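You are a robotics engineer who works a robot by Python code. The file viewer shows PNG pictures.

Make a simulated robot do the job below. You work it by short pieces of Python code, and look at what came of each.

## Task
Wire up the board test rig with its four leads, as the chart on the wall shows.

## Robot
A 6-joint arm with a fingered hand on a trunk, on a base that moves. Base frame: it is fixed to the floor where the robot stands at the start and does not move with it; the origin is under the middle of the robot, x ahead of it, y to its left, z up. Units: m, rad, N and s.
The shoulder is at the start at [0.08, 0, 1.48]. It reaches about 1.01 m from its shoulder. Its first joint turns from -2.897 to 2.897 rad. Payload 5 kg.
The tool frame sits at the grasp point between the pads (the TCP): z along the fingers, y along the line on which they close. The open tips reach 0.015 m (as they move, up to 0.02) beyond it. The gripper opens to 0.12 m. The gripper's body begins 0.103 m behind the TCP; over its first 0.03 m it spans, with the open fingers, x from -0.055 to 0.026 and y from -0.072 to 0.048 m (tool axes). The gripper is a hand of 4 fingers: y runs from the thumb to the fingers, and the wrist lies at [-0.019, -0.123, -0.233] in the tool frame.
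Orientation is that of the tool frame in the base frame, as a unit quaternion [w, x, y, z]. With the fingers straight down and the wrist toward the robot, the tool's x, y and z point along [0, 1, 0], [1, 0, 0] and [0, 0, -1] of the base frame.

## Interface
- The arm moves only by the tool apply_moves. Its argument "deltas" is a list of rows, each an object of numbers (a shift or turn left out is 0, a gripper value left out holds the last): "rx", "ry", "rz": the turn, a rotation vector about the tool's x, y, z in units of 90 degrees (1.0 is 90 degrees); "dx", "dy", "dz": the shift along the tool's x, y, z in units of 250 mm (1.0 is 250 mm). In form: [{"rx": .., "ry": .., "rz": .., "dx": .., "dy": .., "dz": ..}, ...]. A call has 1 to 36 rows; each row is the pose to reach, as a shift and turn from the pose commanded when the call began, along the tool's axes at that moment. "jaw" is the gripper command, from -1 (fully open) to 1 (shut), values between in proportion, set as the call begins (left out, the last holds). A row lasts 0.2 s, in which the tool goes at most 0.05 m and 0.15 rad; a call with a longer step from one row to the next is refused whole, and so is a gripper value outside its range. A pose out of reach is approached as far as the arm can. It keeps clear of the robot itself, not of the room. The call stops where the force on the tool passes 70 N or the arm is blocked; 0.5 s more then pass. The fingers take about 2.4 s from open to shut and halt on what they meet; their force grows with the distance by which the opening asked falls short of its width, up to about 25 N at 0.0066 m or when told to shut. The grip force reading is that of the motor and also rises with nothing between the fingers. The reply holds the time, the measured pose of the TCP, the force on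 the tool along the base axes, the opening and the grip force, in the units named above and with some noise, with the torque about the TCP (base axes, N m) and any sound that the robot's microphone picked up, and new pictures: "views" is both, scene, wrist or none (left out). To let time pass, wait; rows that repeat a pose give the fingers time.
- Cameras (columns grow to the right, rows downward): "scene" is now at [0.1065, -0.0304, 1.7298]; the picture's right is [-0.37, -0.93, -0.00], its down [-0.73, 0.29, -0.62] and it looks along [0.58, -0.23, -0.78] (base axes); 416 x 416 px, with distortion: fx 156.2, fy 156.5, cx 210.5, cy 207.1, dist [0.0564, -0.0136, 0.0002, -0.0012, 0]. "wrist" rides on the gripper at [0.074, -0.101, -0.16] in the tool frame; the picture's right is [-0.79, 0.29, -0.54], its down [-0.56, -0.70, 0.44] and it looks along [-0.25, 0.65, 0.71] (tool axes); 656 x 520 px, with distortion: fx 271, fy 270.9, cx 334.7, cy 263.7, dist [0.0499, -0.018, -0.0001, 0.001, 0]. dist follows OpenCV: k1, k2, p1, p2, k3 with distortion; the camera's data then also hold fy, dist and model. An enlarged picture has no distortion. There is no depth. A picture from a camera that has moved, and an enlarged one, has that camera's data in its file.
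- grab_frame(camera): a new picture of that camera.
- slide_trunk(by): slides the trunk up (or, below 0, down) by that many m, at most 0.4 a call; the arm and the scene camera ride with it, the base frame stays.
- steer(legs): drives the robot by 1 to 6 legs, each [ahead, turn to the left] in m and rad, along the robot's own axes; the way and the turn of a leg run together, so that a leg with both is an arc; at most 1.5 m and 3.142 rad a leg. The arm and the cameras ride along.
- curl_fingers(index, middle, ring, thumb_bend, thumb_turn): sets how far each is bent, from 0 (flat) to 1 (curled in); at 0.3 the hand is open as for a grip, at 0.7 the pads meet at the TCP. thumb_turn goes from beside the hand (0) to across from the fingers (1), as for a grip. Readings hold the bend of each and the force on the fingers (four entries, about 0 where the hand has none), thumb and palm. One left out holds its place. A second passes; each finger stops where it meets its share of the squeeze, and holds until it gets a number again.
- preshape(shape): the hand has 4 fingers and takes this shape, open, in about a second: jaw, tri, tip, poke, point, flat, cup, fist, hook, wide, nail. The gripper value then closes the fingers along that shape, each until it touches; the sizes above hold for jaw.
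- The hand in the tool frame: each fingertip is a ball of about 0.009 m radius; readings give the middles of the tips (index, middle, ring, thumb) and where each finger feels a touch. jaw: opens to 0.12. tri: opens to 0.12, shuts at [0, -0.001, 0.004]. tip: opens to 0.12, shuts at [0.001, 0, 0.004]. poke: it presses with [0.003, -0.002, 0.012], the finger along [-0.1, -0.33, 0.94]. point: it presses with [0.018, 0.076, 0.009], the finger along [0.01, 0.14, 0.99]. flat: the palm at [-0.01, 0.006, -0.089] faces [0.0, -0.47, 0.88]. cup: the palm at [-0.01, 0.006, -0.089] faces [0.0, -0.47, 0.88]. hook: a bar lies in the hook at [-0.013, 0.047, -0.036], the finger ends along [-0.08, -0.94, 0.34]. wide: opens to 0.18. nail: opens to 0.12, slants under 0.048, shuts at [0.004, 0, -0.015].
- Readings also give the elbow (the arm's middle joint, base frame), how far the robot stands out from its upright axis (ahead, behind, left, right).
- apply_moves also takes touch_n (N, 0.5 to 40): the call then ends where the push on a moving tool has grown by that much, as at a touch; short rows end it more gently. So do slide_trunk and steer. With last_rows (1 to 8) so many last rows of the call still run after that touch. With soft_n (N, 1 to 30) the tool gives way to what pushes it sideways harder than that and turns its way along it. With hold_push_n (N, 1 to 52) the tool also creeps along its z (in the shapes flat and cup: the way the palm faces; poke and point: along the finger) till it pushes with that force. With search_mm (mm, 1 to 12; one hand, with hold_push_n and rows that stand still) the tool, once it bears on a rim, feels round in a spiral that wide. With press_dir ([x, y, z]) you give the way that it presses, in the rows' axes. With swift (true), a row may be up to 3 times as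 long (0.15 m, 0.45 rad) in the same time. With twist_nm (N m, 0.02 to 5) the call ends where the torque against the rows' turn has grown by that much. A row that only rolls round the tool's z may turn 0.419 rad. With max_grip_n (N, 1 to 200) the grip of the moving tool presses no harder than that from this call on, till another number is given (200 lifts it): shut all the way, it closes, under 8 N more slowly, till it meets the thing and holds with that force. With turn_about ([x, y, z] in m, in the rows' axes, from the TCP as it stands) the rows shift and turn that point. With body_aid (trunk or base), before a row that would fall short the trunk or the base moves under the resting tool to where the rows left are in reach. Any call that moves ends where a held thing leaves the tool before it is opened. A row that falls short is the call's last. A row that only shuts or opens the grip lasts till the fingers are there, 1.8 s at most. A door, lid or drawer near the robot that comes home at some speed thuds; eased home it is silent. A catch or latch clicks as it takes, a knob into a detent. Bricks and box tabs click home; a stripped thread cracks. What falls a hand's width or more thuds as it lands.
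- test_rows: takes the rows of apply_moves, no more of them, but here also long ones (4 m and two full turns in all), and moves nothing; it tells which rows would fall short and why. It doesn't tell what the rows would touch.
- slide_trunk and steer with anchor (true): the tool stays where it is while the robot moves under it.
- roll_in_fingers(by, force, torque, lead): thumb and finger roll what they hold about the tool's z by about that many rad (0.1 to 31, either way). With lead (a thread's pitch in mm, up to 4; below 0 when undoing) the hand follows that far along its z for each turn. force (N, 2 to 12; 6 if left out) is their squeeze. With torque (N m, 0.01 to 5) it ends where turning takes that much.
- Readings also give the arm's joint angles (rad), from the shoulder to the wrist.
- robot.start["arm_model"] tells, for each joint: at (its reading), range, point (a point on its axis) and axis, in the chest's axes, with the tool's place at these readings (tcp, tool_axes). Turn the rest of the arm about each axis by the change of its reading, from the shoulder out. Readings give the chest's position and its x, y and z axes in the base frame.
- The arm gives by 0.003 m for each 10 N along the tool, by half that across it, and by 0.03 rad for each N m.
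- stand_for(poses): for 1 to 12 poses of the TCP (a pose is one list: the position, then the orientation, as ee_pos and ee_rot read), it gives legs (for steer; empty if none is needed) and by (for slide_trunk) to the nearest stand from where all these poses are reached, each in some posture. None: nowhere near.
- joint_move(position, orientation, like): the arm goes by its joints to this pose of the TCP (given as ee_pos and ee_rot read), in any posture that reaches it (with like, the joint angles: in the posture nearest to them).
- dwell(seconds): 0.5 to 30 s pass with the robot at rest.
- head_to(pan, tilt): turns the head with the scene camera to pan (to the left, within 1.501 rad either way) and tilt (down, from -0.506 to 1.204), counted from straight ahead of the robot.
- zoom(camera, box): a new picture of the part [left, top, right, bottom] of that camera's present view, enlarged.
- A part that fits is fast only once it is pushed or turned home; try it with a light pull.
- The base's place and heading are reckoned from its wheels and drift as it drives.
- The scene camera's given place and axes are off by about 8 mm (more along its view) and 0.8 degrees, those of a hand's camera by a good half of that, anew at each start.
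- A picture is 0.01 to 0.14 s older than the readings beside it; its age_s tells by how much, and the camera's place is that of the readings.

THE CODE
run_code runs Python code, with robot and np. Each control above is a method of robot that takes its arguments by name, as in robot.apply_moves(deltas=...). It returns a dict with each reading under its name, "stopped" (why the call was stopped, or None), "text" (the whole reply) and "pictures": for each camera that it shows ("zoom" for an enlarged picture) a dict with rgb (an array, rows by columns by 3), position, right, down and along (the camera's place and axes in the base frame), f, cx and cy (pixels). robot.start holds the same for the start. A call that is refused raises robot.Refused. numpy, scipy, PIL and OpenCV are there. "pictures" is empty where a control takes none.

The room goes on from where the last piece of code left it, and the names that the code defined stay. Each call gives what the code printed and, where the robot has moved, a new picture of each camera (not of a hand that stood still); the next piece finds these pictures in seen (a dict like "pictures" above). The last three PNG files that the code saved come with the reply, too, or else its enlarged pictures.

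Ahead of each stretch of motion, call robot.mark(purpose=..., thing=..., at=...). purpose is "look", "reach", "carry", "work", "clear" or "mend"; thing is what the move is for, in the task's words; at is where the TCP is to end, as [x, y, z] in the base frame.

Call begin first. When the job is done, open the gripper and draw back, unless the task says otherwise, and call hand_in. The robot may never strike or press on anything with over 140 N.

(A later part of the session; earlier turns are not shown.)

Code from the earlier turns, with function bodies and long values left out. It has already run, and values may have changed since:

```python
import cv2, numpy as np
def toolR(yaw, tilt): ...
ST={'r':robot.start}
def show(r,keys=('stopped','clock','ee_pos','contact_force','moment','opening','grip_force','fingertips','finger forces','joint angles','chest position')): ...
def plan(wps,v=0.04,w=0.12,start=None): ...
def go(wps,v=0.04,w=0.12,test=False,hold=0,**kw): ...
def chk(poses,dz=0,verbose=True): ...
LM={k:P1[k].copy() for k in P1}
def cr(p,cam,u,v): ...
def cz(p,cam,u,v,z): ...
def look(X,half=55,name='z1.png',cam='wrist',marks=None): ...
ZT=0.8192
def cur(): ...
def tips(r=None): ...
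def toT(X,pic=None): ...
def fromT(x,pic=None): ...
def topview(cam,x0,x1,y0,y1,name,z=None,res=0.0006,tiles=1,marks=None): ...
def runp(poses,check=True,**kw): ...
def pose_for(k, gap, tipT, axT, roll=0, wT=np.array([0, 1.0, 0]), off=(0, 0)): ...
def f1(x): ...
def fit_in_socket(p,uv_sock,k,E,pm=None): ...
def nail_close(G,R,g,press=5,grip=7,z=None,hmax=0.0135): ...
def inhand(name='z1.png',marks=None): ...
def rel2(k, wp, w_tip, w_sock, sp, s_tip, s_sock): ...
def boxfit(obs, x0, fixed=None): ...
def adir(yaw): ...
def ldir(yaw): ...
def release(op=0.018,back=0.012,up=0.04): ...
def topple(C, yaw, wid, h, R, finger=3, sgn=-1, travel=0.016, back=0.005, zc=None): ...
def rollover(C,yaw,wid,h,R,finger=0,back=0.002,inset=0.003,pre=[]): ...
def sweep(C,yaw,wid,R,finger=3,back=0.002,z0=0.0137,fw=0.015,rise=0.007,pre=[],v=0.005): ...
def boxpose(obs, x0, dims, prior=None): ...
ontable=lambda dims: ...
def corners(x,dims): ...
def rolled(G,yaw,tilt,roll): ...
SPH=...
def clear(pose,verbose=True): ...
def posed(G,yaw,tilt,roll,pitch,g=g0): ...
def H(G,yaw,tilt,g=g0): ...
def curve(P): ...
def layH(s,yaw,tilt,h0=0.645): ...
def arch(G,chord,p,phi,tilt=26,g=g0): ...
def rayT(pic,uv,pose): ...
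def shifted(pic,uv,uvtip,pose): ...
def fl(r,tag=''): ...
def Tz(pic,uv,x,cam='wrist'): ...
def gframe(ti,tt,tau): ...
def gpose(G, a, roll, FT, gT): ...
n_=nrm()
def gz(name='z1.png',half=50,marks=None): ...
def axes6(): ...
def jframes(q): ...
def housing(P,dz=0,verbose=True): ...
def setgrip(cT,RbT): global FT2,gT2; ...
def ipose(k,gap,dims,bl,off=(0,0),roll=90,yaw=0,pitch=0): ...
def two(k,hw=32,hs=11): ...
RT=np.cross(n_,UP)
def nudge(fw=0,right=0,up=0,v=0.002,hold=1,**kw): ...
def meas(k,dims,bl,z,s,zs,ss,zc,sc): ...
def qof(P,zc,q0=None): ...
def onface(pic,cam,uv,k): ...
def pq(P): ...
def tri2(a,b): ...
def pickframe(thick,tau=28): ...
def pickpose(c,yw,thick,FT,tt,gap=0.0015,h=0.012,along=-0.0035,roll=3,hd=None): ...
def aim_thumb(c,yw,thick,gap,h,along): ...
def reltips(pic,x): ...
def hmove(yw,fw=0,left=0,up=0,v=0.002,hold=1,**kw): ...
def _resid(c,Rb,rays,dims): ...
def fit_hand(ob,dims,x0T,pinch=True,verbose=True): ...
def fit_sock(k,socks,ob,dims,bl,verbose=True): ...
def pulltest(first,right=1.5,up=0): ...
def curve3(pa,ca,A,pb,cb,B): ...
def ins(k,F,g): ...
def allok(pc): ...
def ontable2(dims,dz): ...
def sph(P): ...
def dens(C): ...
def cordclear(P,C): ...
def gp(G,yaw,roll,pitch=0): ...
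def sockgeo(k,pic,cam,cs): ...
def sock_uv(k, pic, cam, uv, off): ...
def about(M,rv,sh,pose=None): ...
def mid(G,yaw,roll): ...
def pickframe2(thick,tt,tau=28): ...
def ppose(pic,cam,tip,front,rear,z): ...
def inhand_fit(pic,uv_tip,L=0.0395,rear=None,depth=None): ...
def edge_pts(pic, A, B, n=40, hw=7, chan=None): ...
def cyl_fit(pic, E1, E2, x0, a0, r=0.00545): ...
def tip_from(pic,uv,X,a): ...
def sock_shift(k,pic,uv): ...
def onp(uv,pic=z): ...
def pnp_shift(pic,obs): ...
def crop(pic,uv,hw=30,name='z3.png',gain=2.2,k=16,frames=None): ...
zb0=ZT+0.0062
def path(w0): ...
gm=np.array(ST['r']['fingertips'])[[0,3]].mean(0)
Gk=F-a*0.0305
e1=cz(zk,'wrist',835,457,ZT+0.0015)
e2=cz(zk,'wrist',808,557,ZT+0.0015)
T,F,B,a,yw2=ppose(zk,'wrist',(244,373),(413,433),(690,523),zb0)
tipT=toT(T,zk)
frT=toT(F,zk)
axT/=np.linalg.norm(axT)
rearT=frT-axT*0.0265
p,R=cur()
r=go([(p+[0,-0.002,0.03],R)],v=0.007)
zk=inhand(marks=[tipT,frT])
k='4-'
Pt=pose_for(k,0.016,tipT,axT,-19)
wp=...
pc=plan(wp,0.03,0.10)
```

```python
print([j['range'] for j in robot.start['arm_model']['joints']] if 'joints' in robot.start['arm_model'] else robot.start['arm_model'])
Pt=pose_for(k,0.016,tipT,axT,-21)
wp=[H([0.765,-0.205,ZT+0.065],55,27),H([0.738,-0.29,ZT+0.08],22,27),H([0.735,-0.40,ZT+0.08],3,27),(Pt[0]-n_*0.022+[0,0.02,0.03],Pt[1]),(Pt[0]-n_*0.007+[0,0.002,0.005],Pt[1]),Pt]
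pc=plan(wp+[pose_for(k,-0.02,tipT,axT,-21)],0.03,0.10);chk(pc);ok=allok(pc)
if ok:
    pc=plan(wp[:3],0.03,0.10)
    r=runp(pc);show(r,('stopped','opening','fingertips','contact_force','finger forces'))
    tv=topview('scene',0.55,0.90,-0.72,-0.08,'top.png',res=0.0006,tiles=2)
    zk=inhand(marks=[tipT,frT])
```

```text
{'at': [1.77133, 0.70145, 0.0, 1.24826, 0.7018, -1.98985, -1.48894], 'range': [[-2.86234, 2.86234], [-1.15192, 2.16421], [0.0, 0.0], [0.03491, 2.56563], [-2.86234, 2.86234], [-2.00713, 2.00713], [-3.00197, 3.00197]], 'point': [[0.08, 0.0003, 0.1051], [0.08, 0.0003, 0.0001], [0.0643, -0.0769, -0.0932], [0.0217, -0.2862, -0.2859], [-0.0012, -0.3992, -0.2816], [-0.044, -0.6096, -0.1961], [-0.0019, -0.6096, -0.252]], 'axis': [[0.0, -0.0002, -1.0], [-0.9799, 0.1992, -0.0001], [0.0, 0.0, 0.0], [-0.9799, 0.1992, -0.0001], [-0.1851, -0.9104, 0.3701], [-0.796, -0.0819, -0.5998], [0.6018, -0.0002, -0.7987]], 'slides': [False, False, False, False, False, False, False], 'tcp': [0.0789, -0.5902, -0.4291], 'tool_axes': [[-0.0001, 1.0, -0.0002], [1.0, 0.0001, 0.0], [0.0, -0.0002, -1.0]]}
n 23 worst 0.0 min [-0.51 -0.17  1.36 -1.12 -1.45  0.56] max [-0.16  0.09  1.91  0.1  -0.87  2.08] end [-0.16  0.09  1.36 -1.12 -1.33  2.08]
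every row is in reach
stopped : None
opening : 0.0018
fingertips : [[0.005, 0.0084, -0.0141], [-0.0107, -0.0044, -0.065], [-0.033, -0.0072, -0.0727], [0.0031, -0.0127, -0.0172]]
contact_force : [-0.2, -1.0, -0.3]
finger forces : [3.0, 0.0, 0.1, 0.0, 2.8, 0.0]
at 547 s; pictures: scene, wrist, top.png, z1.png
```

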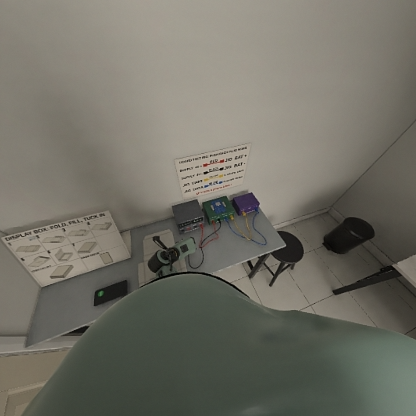

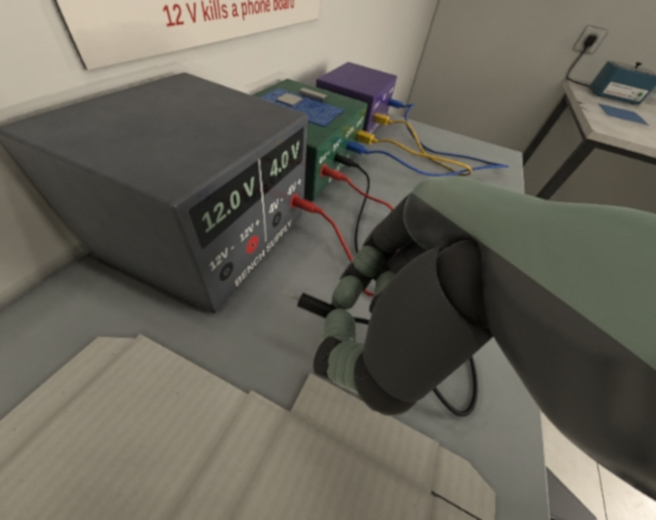

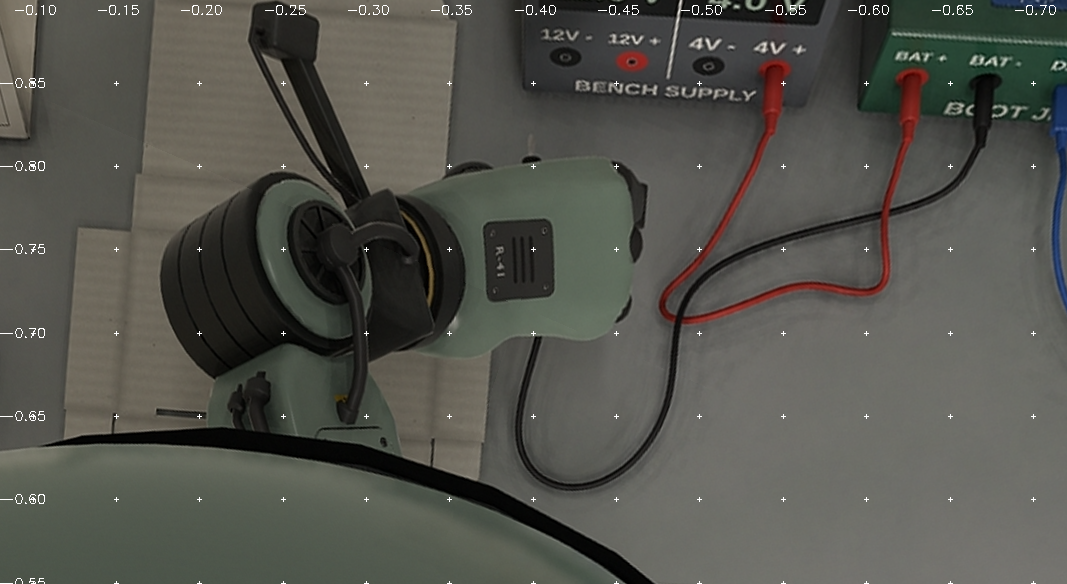

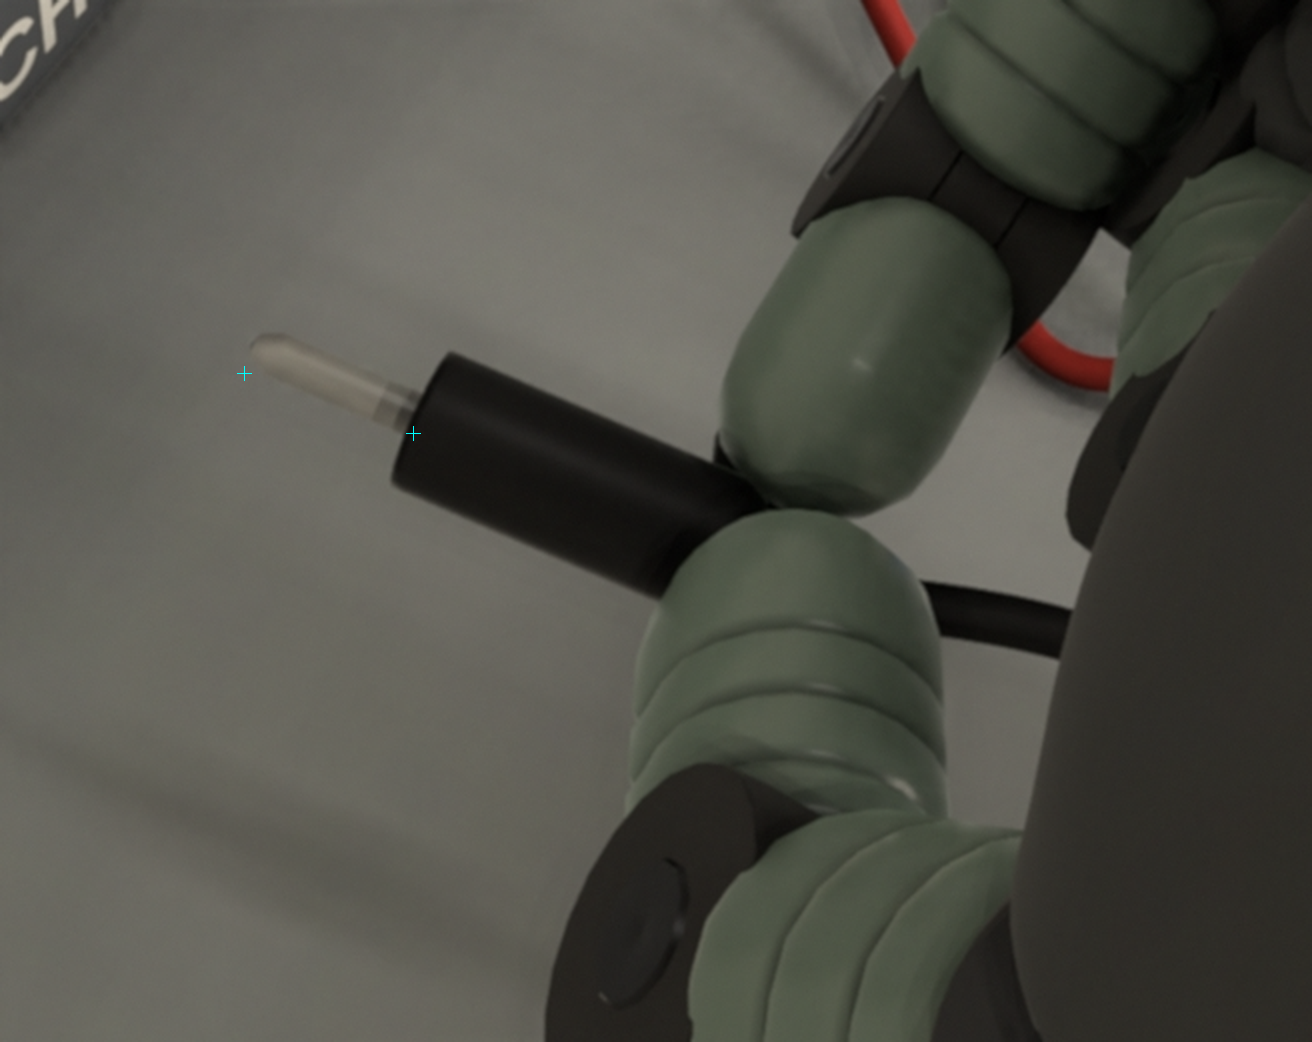

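```python
E1=edge_pts(zk,(470,359),(700,458));E2=edge_pts(zk,(410,492),(645,591))
X,ax,o=cyl_fit(zk,E1,E2,rearT,axT,0.00542);tp,e=tip_from(zk,(249,346),X,ax);print(X,ax,tp,e)
# tip on its ray at 40 mm from the rear point
oo,dd=cr(zk,'wrist',249,346);oT=toT(oo,zk);dT=toT(oo+dd*0.2,zk)-oT;dT/=np.linalg.norm(dT)
t0=(tipT-oT)@dT
for dt in (-0.002,0,0.002): q=oT+dT*(t0+dt);print(q.round(4),np.linalg.norm(q-rearT).round(4),((q-rearT)/np.linalg.norm(q-rearT)).round(3))
tipT=oT+dT*t0;axT=(tipT-rearT)/np.linalg.norm(tipT-rearT)
Pt=pose_for(k,0.016,tipT,axT,-21)
wp=[(Pt[0]-n_*0.022+[0,0.025,0.03],Pt[1]),(Pt[0]-n_*0.007+[0,0.003,0.005],Pt[1]),Pt]
pc=plan(wp,0.022,0.08);chk(pc)
if allok(pc):
    r=runp(pc+[pc[-1]]);show(r,('stopped','opening','fingertips','contact_force','finger forces'))
    z=look(LM[k]-n_*0.022,48,'z1.png','wrist'); s=look(LM[k]-n_*0.008,6,'z2.png','scene'); cm=crop(s,(414,398),hw=70,gain=2.2,k=7)
```

```text
edge rms um 4.478744535769419
edge rms um 5.794327529319205
[ 0.0048 -0.0023 -0.0063] [0.9275 0.0368 0.3721] [ 0.0422 -0.0008  0.0087] 0.00014919360420568672
[ 0.0423 -0.0016  0.0077] 0.04 [0.92  0.013 0.393]
[ 0.042  -0.0006  0.0094] 0.0405 [0.902 0.038 0.43 ]
[0.0417 0.0005 0.0111] 0.041 [0.883 0.062 0.466]
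n 9 worst 0.0 min [-0.28 -0.15  1.49 -1.1  -1.46  1.9 ] max [-0.17 -0.01  1.88 -0.76 -1.33  1.99] end [-0.17 -0.01  1.49 -1.1  -1.33  1.99]
every row is in reach
stopped : None
opening : 0.0015
fingertips : [[0.005, 0.0084, -0.0141], [-0.0107, -0.0044, -0.065], [-0.0326, -0.0072, -0.0745], [0.0029, -0.0134, -0.0165]]
contact_force : [0.2, -0.4, -0.6]
finger forces : [2.8, 0.0, 0.0, 0.0, 2.8, 0.0]
at 549 s; pictures: scene, wrist, z1.png, z2.png, z3.png
```

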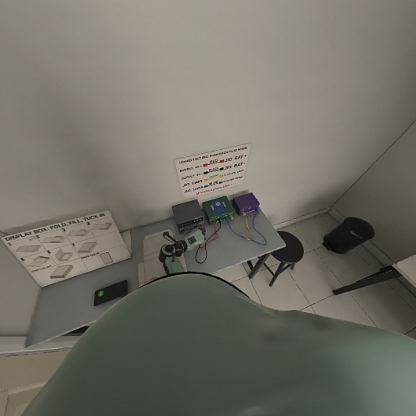

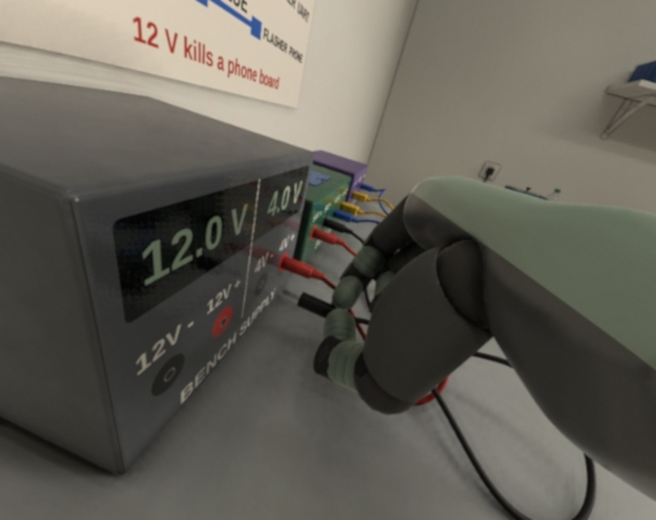

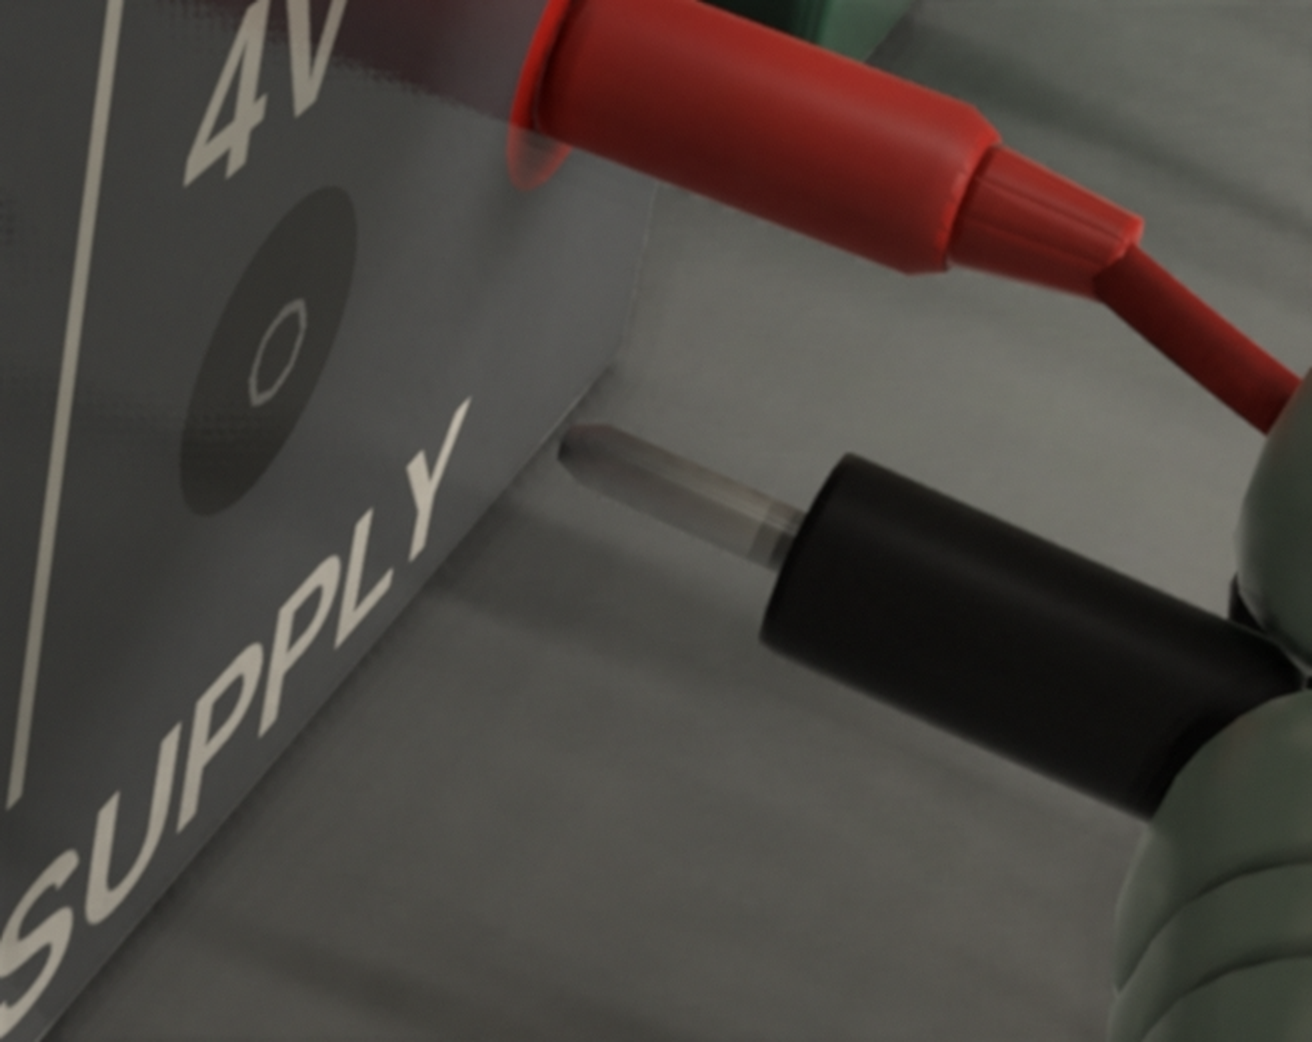

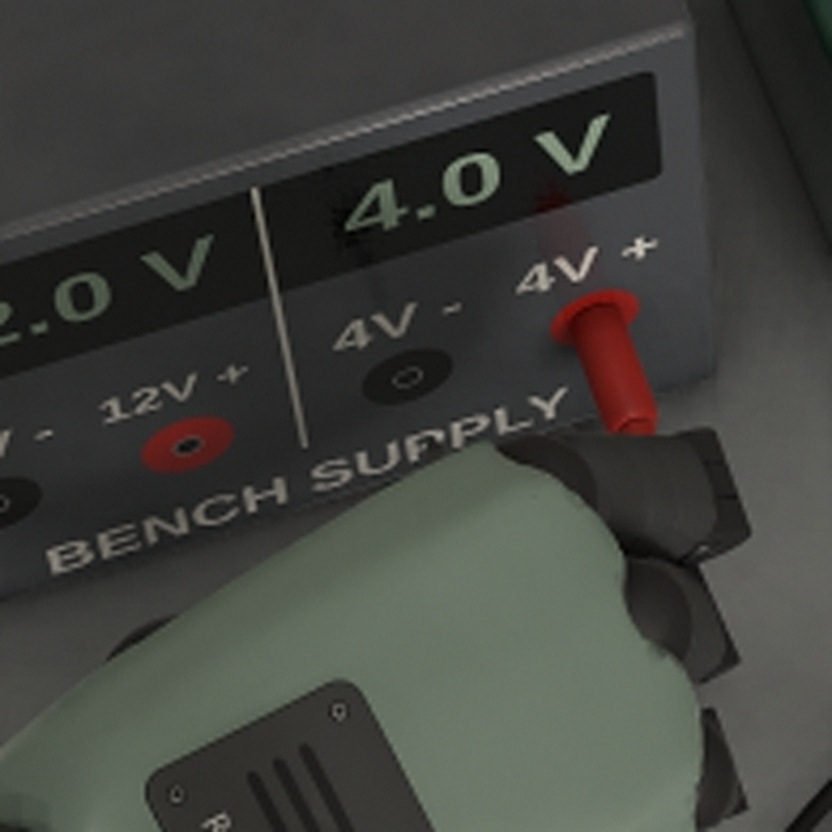

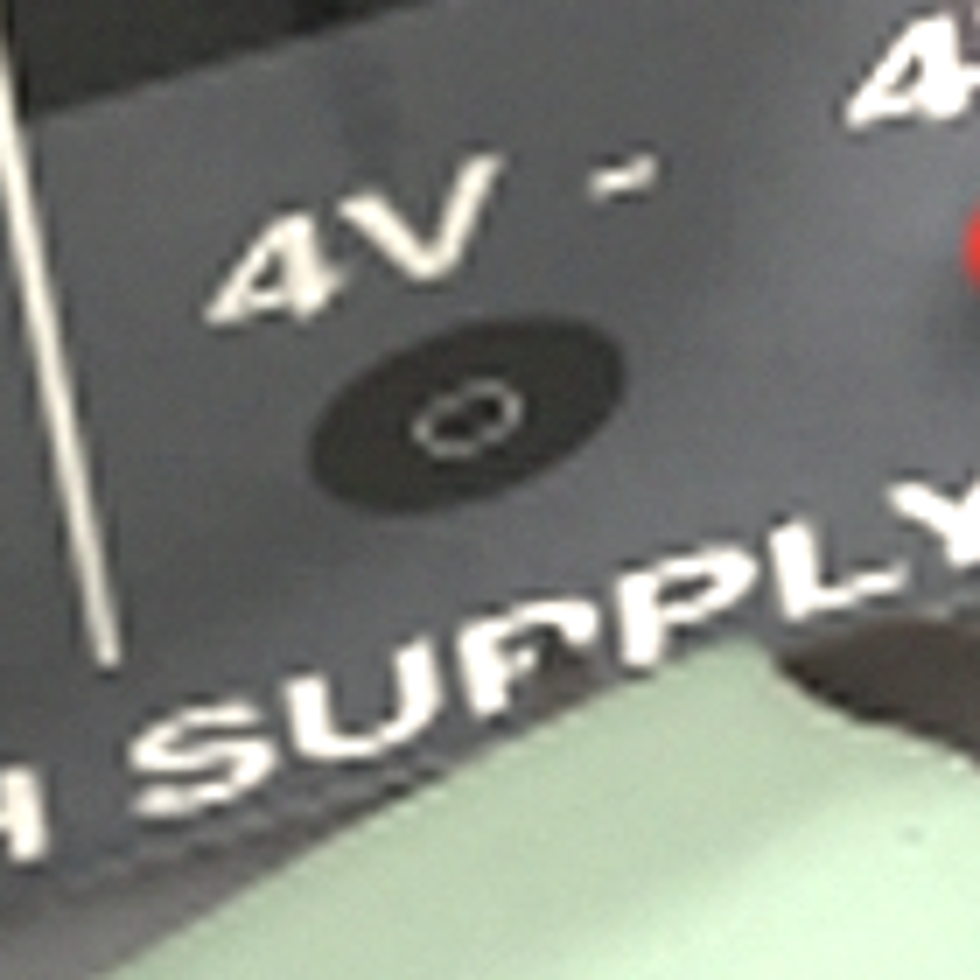

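```python
d=rel2(k,z,(562,442),(277,353),s,cm(546,634),cm(468,416))
E1=edge_pts(z,(875,463),(1210,610));E2=edge_pts(z,(790,656),(1130,812))
X,ax,o=cyl_fit(z,E1,E2,rearT,axT,0.00542);tp,e=tip_from(z,(562,442),X,ax);print(X,ax,tp,e,'tipT',tipT,axT)
p,R=cur();ab=R@ax;print('axis right/up deg',np.degrees(ab@RT),np.degrees(ab[2]))
sh,dv=sock_shift(k,z,(277,353));print('sock shift',sh*1e3)
t3=fromT(tp,z)+sh-LM[k];print('mono gap left up',-t3@n_*1e3,-t3@RT*1e3,t3[2]*1e3)
t2=toT(LM[k]+d-sh,z);print('tip in tool from 2 cams',t2)
a2=R@(t2-rearT);a2/=np.linalg.norm(a2);print('axis right/up deg',np.degrees(a2@RT),np.degrees(a2[2]))
```

```text
two cameras: gap 15.8 left -0.0 up 1.3 [0.0002, 0.0002]
edge rms um 4.834917296062413
edge rms um 13.404090676748188
[ 0.0053 -0.003  -0.0074] [0.9001 0.0922 0.4257] [0.0417 0.0007 0.0099] 0.00013700610282723884 tipT [ 0.042  -0.0006  0.0094] [0.902  0.0379 0.4301]
axis right/up deg 2.9587578274593027 1.571522057881267
sock shift [ 0.2751  0.7128 -0.8125]
mono gap left up 15.477165818088446 -1.4738124921438032 0.2895851517177306
tip in tool from 2 cams [ 0.0421 -0.0003  0.0084]
axis right/up deg -0.035422470438197046 1.6762527967572
at 549 s; pictures: none, as the robot has not moved
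```

```python
robot.mark(purpose='work',thing='push black plug home in SUPPLY 4V-',at=pose_for('4-',-0.0135,tipT,axT,-21)[0].tolist())
r=nudge(fw=12.6,right=-0.1,up=-1.5,v=0.005,hold=2)
z=look(LM[k]-n_*0.016,40,'z1.png','wrist'); s=look(LM[k]-n_*0.005,6,'z2.png','scene'); cm=crop(s,(414,398),hw=28,gain=3.0)
```

```text
None F fw 0.0 right 0.4 up 0.2 moved [12.5  0.8 -3.7] [2.7, 0.0, 0.0, 0.0, 2.7, 0.1] [[5.0, 8.4, -14.1], [2.9, -13.4, -16.5]] None
at 550 s; pictures: scene, wrist, z1.png, z2.png, z3.png
```

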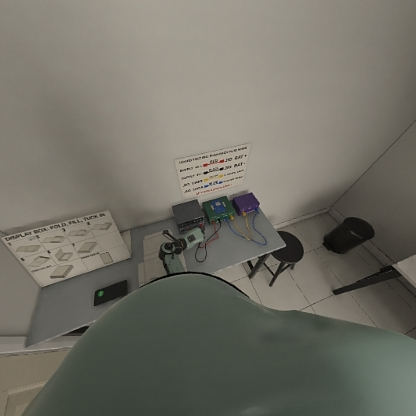

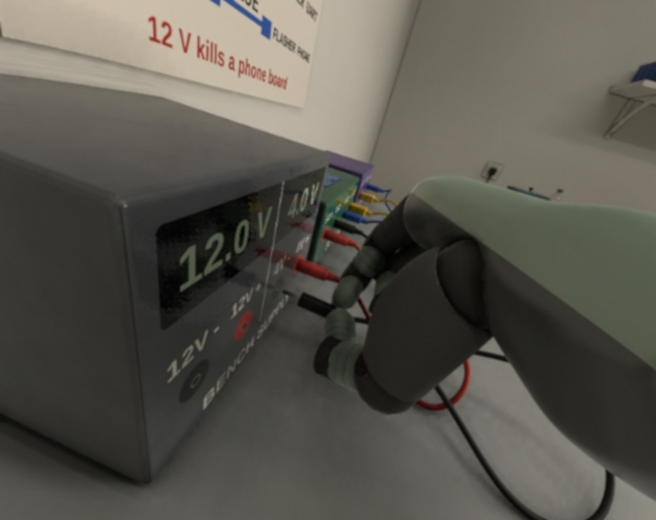

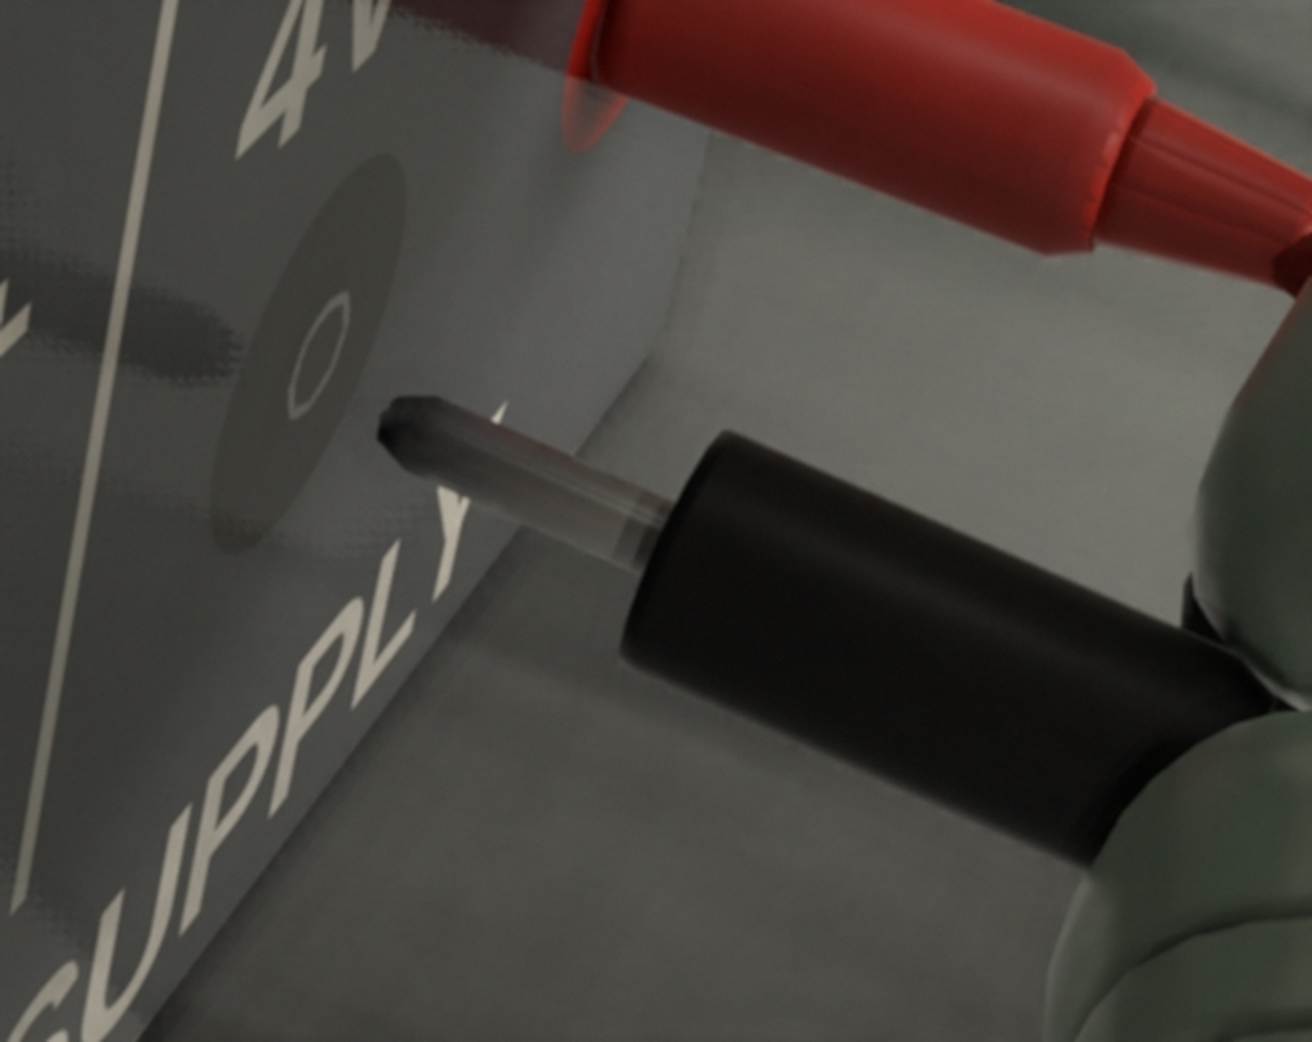

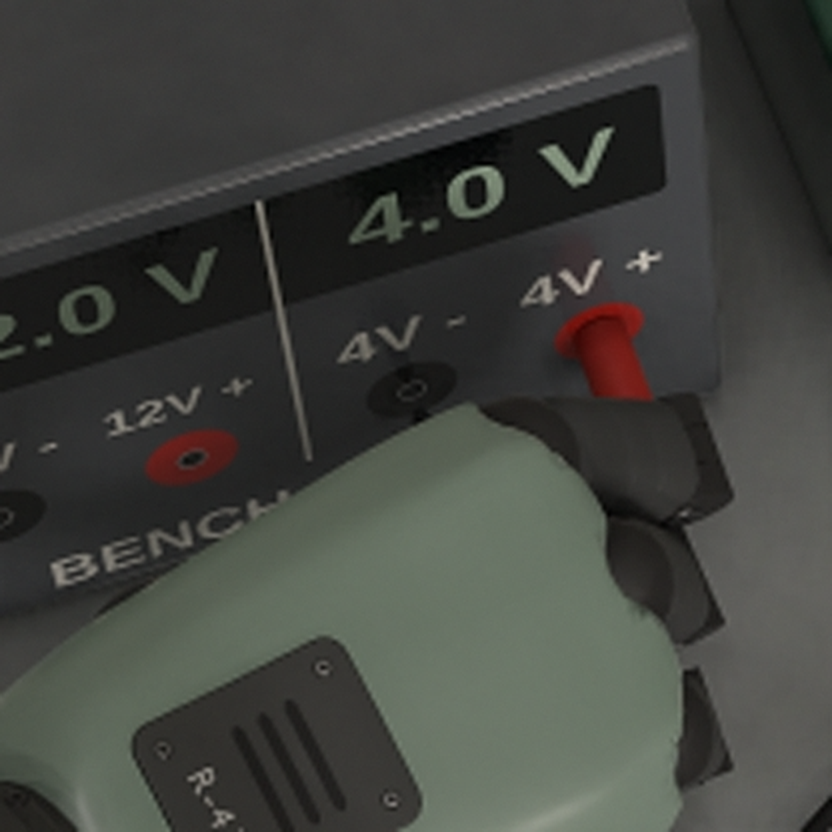

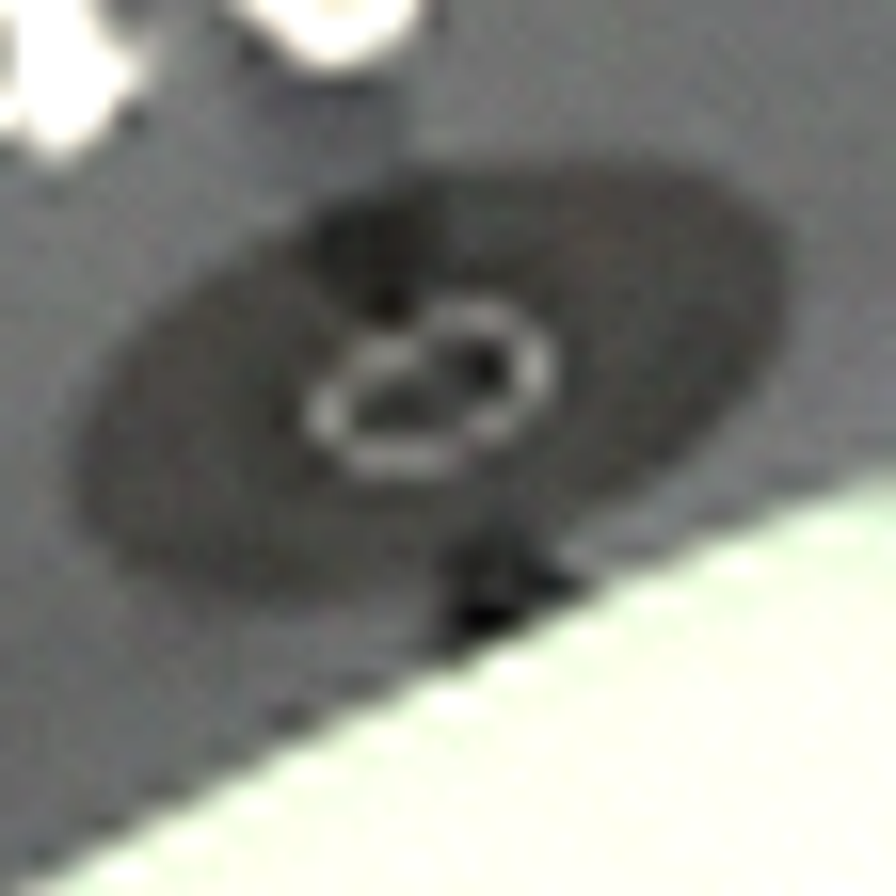

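```python
d=rel2(k,z,(382,419),(318,356),s,cm(487,545),cm(431,386))
d2=rel2(k,z,(380,418),(318,356),s,cm(483,530),cm(431,386))
```

```text
two cameras: gap 3.3 left -0.2 up -2.1 [0.0001, 0.0001]
two cameras: gap 3.1 left -0.2 up -2.0 [0.0, 0.0]
at 550 s; pictures: none, as the robot has not moved
```

```python
r=nudge(fw=0.8,right=-0.2,up=1.8,v=0.001,hold=2)
z=look(LM[k]-n_*0.016,40,'z1.png','wrist'); s=look(LM[k]-n_*0.005,6,'z2.png','scene'); cm=crop(s,(414,398),hw=28,gain=3.0)
```

```text
None F fw -1.0 right -0.2 up -0.8 moved [-0.2 -0.6  1.4] [2.8, 0.1, 0.1, 0.0, 2.6, 0.0] [[5.0, 8.4, -14.1], [2.9, -13.4, -16.5]] None
at 552 s; pictures: scene, wrist, z1.png, z2.png, z3.png
```

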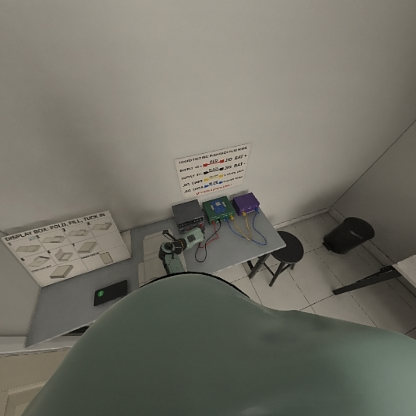

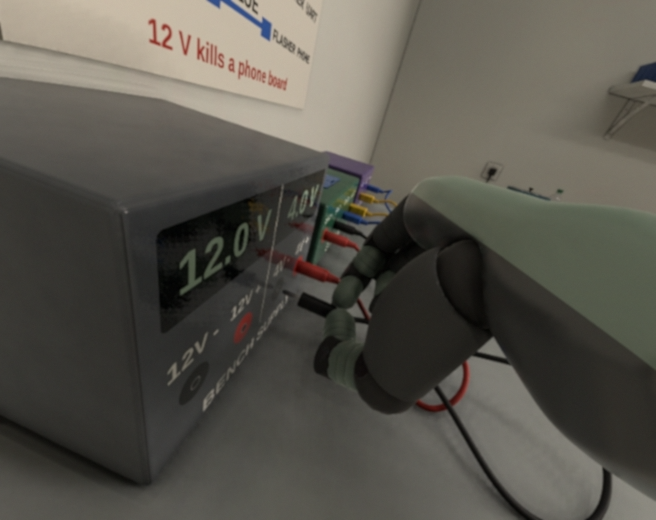

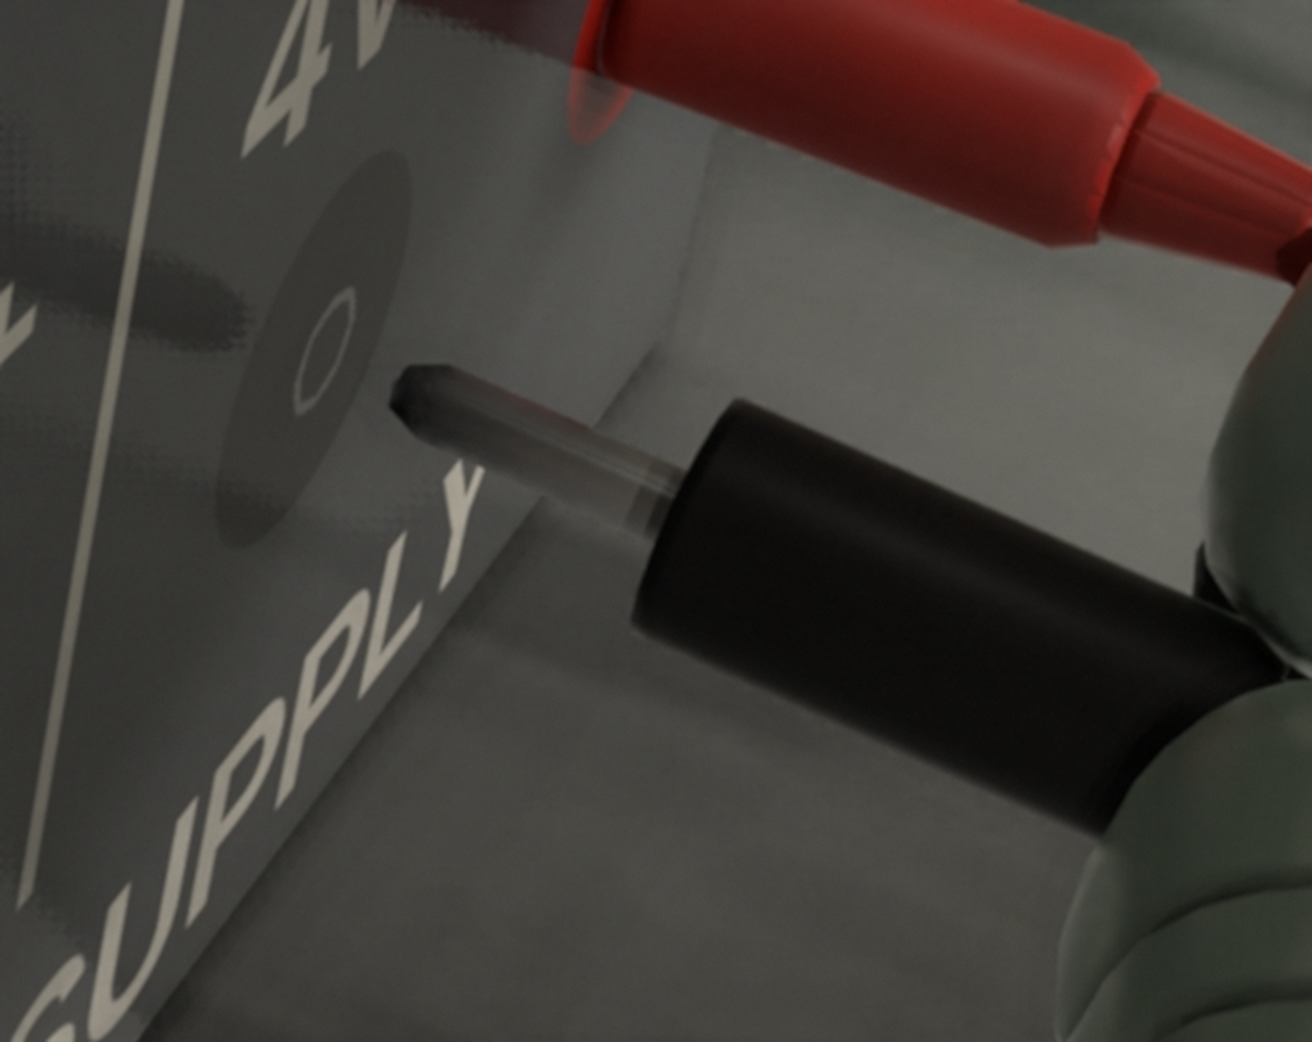

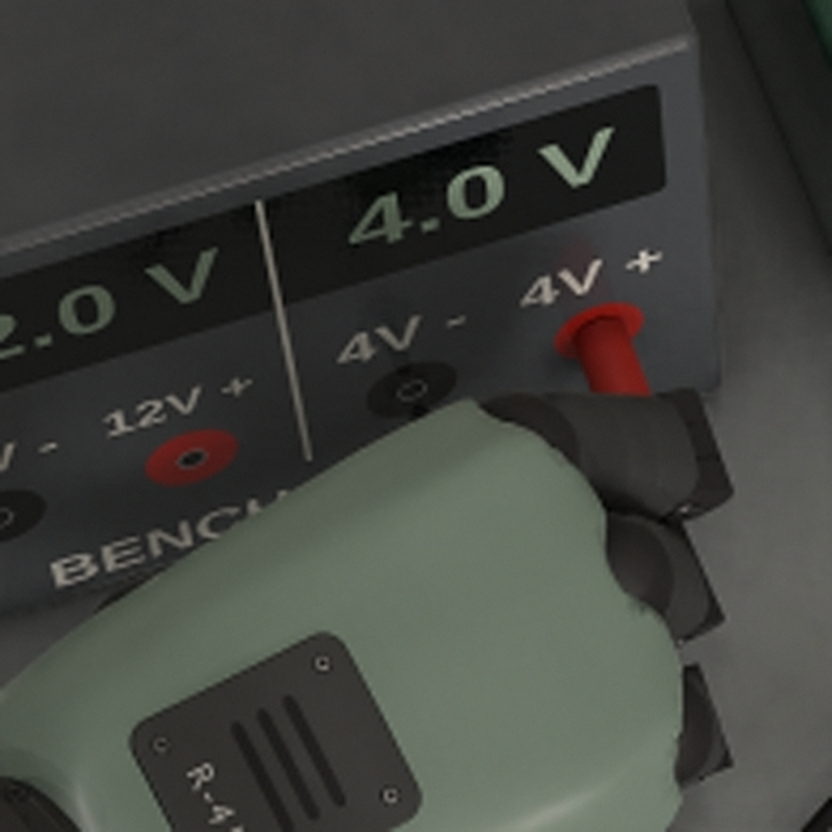

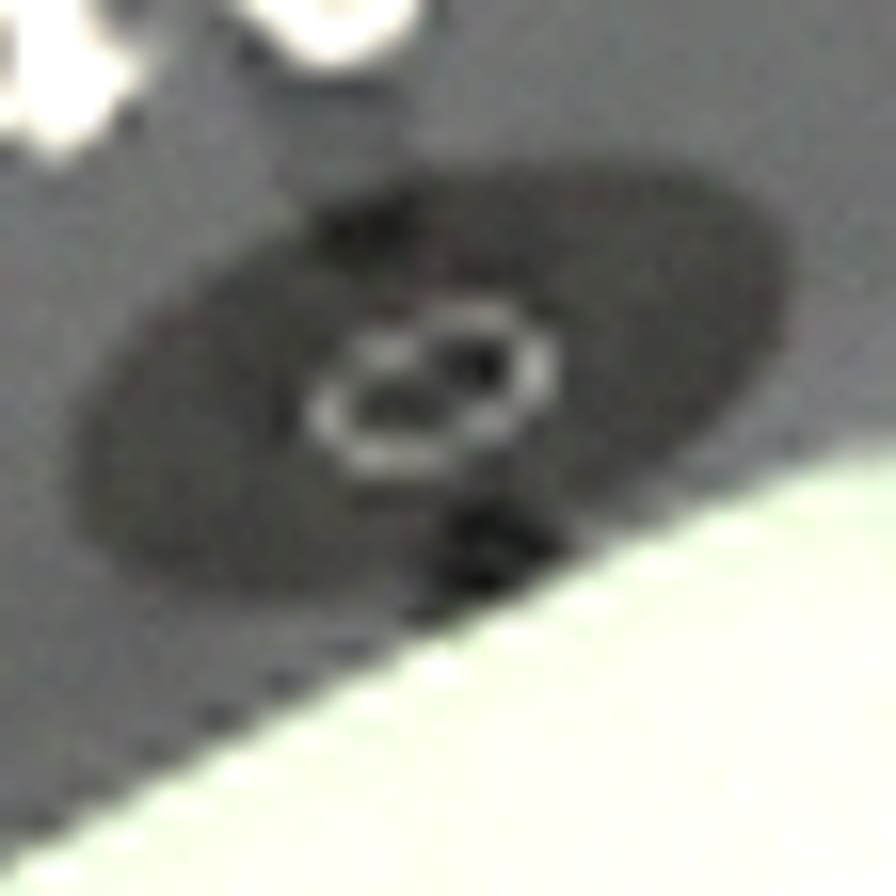

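```python
d=rel2(k,z,(394,387),(325,351),s,cm(476,508),cm(431,386))
lat=d-n_*(d@n_);print(lat*1e3)
if np.linalg.norm(lat)<0.0013:
    p,R=cur()
    r=go([(p+n_*0.0015-lat,R),(p+n_*0.0100-lat,R)],v=0.0015,touch_n=3.5,hold=1)
    F=np.array(r['contact_force']);print(r['stopped'],F@n_,F@RT,F[2],(np.array(r['ee_pos'])-p)@n_,r['finger forces'],r.get('sound'))
    z=look(LM[k]-n_*0.016,40,'z1.png','wrist')
```

```text
two cameras: gap 3.3 left -0.1 up -0.6 [0.0, 0.0]
[-0.0078 -0.1206 -0.568 ]
None -2.620482217935179 -0.230375661660524 0.1 0.009702337978255005 [5.8, 0.0, 0.0, 0.1, 6.5, 0.1] None
at 554 s; pictures: scene, wrist, z1.png
```

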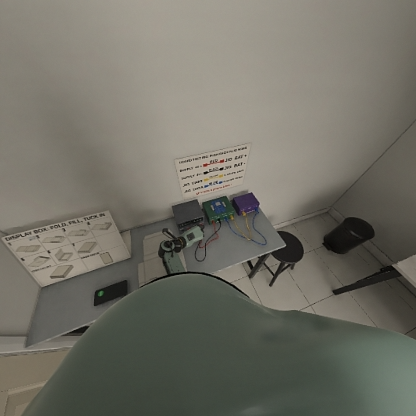

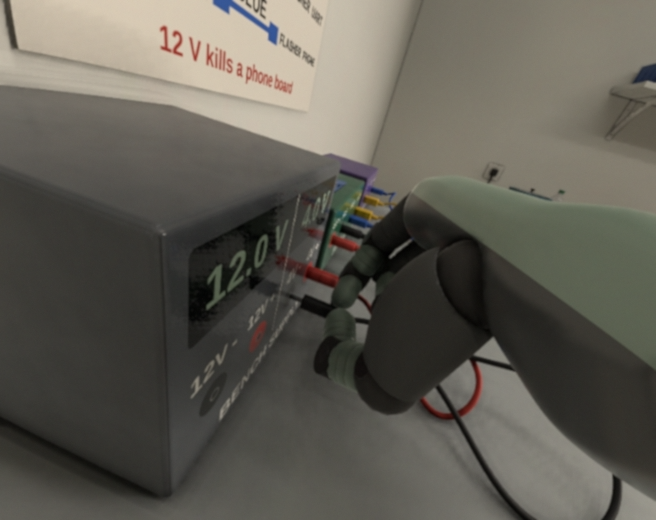

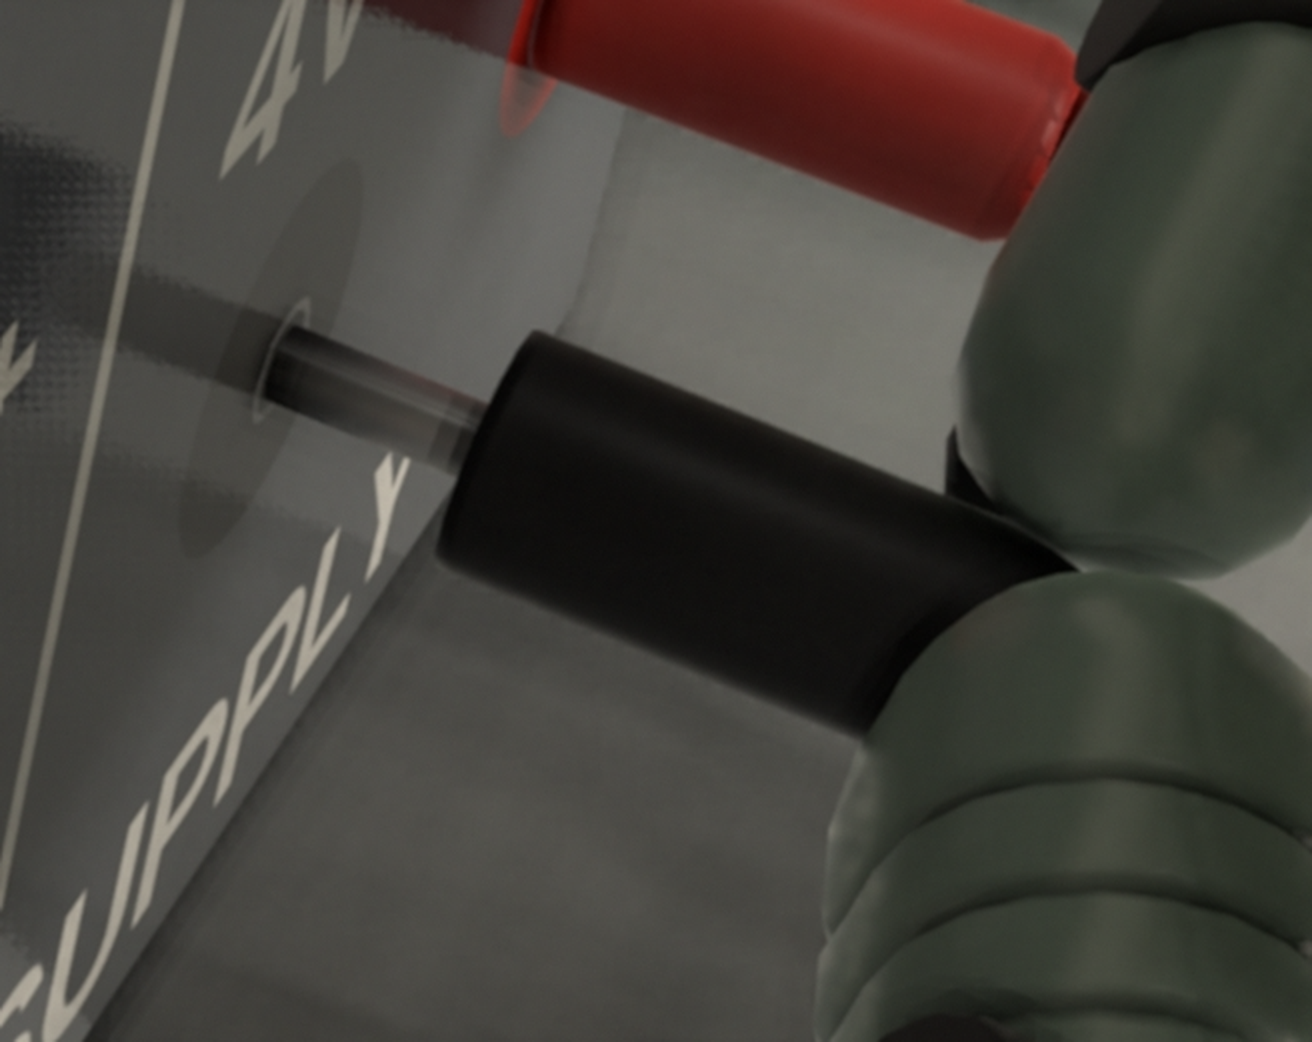

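```python
r=nudge(fw=13.0,v=0.0015,touch_n=14,max_grip_n=24,jaw=1)
z=look(LM[k]-n_*0.016,40,'z1.png','wrist')
```

```text
None F fw -9.9 right -1.3 up 0.7 moved [8.9 0.2 0.3] [22.7, 0.1, 0.0, 0.0, 23.5, 0.0] [[6.0, 10.4, -13.0], [2.3, -11.4, -18.6]] None
at 556 s; pictures: scene, wrist, z1.png
```

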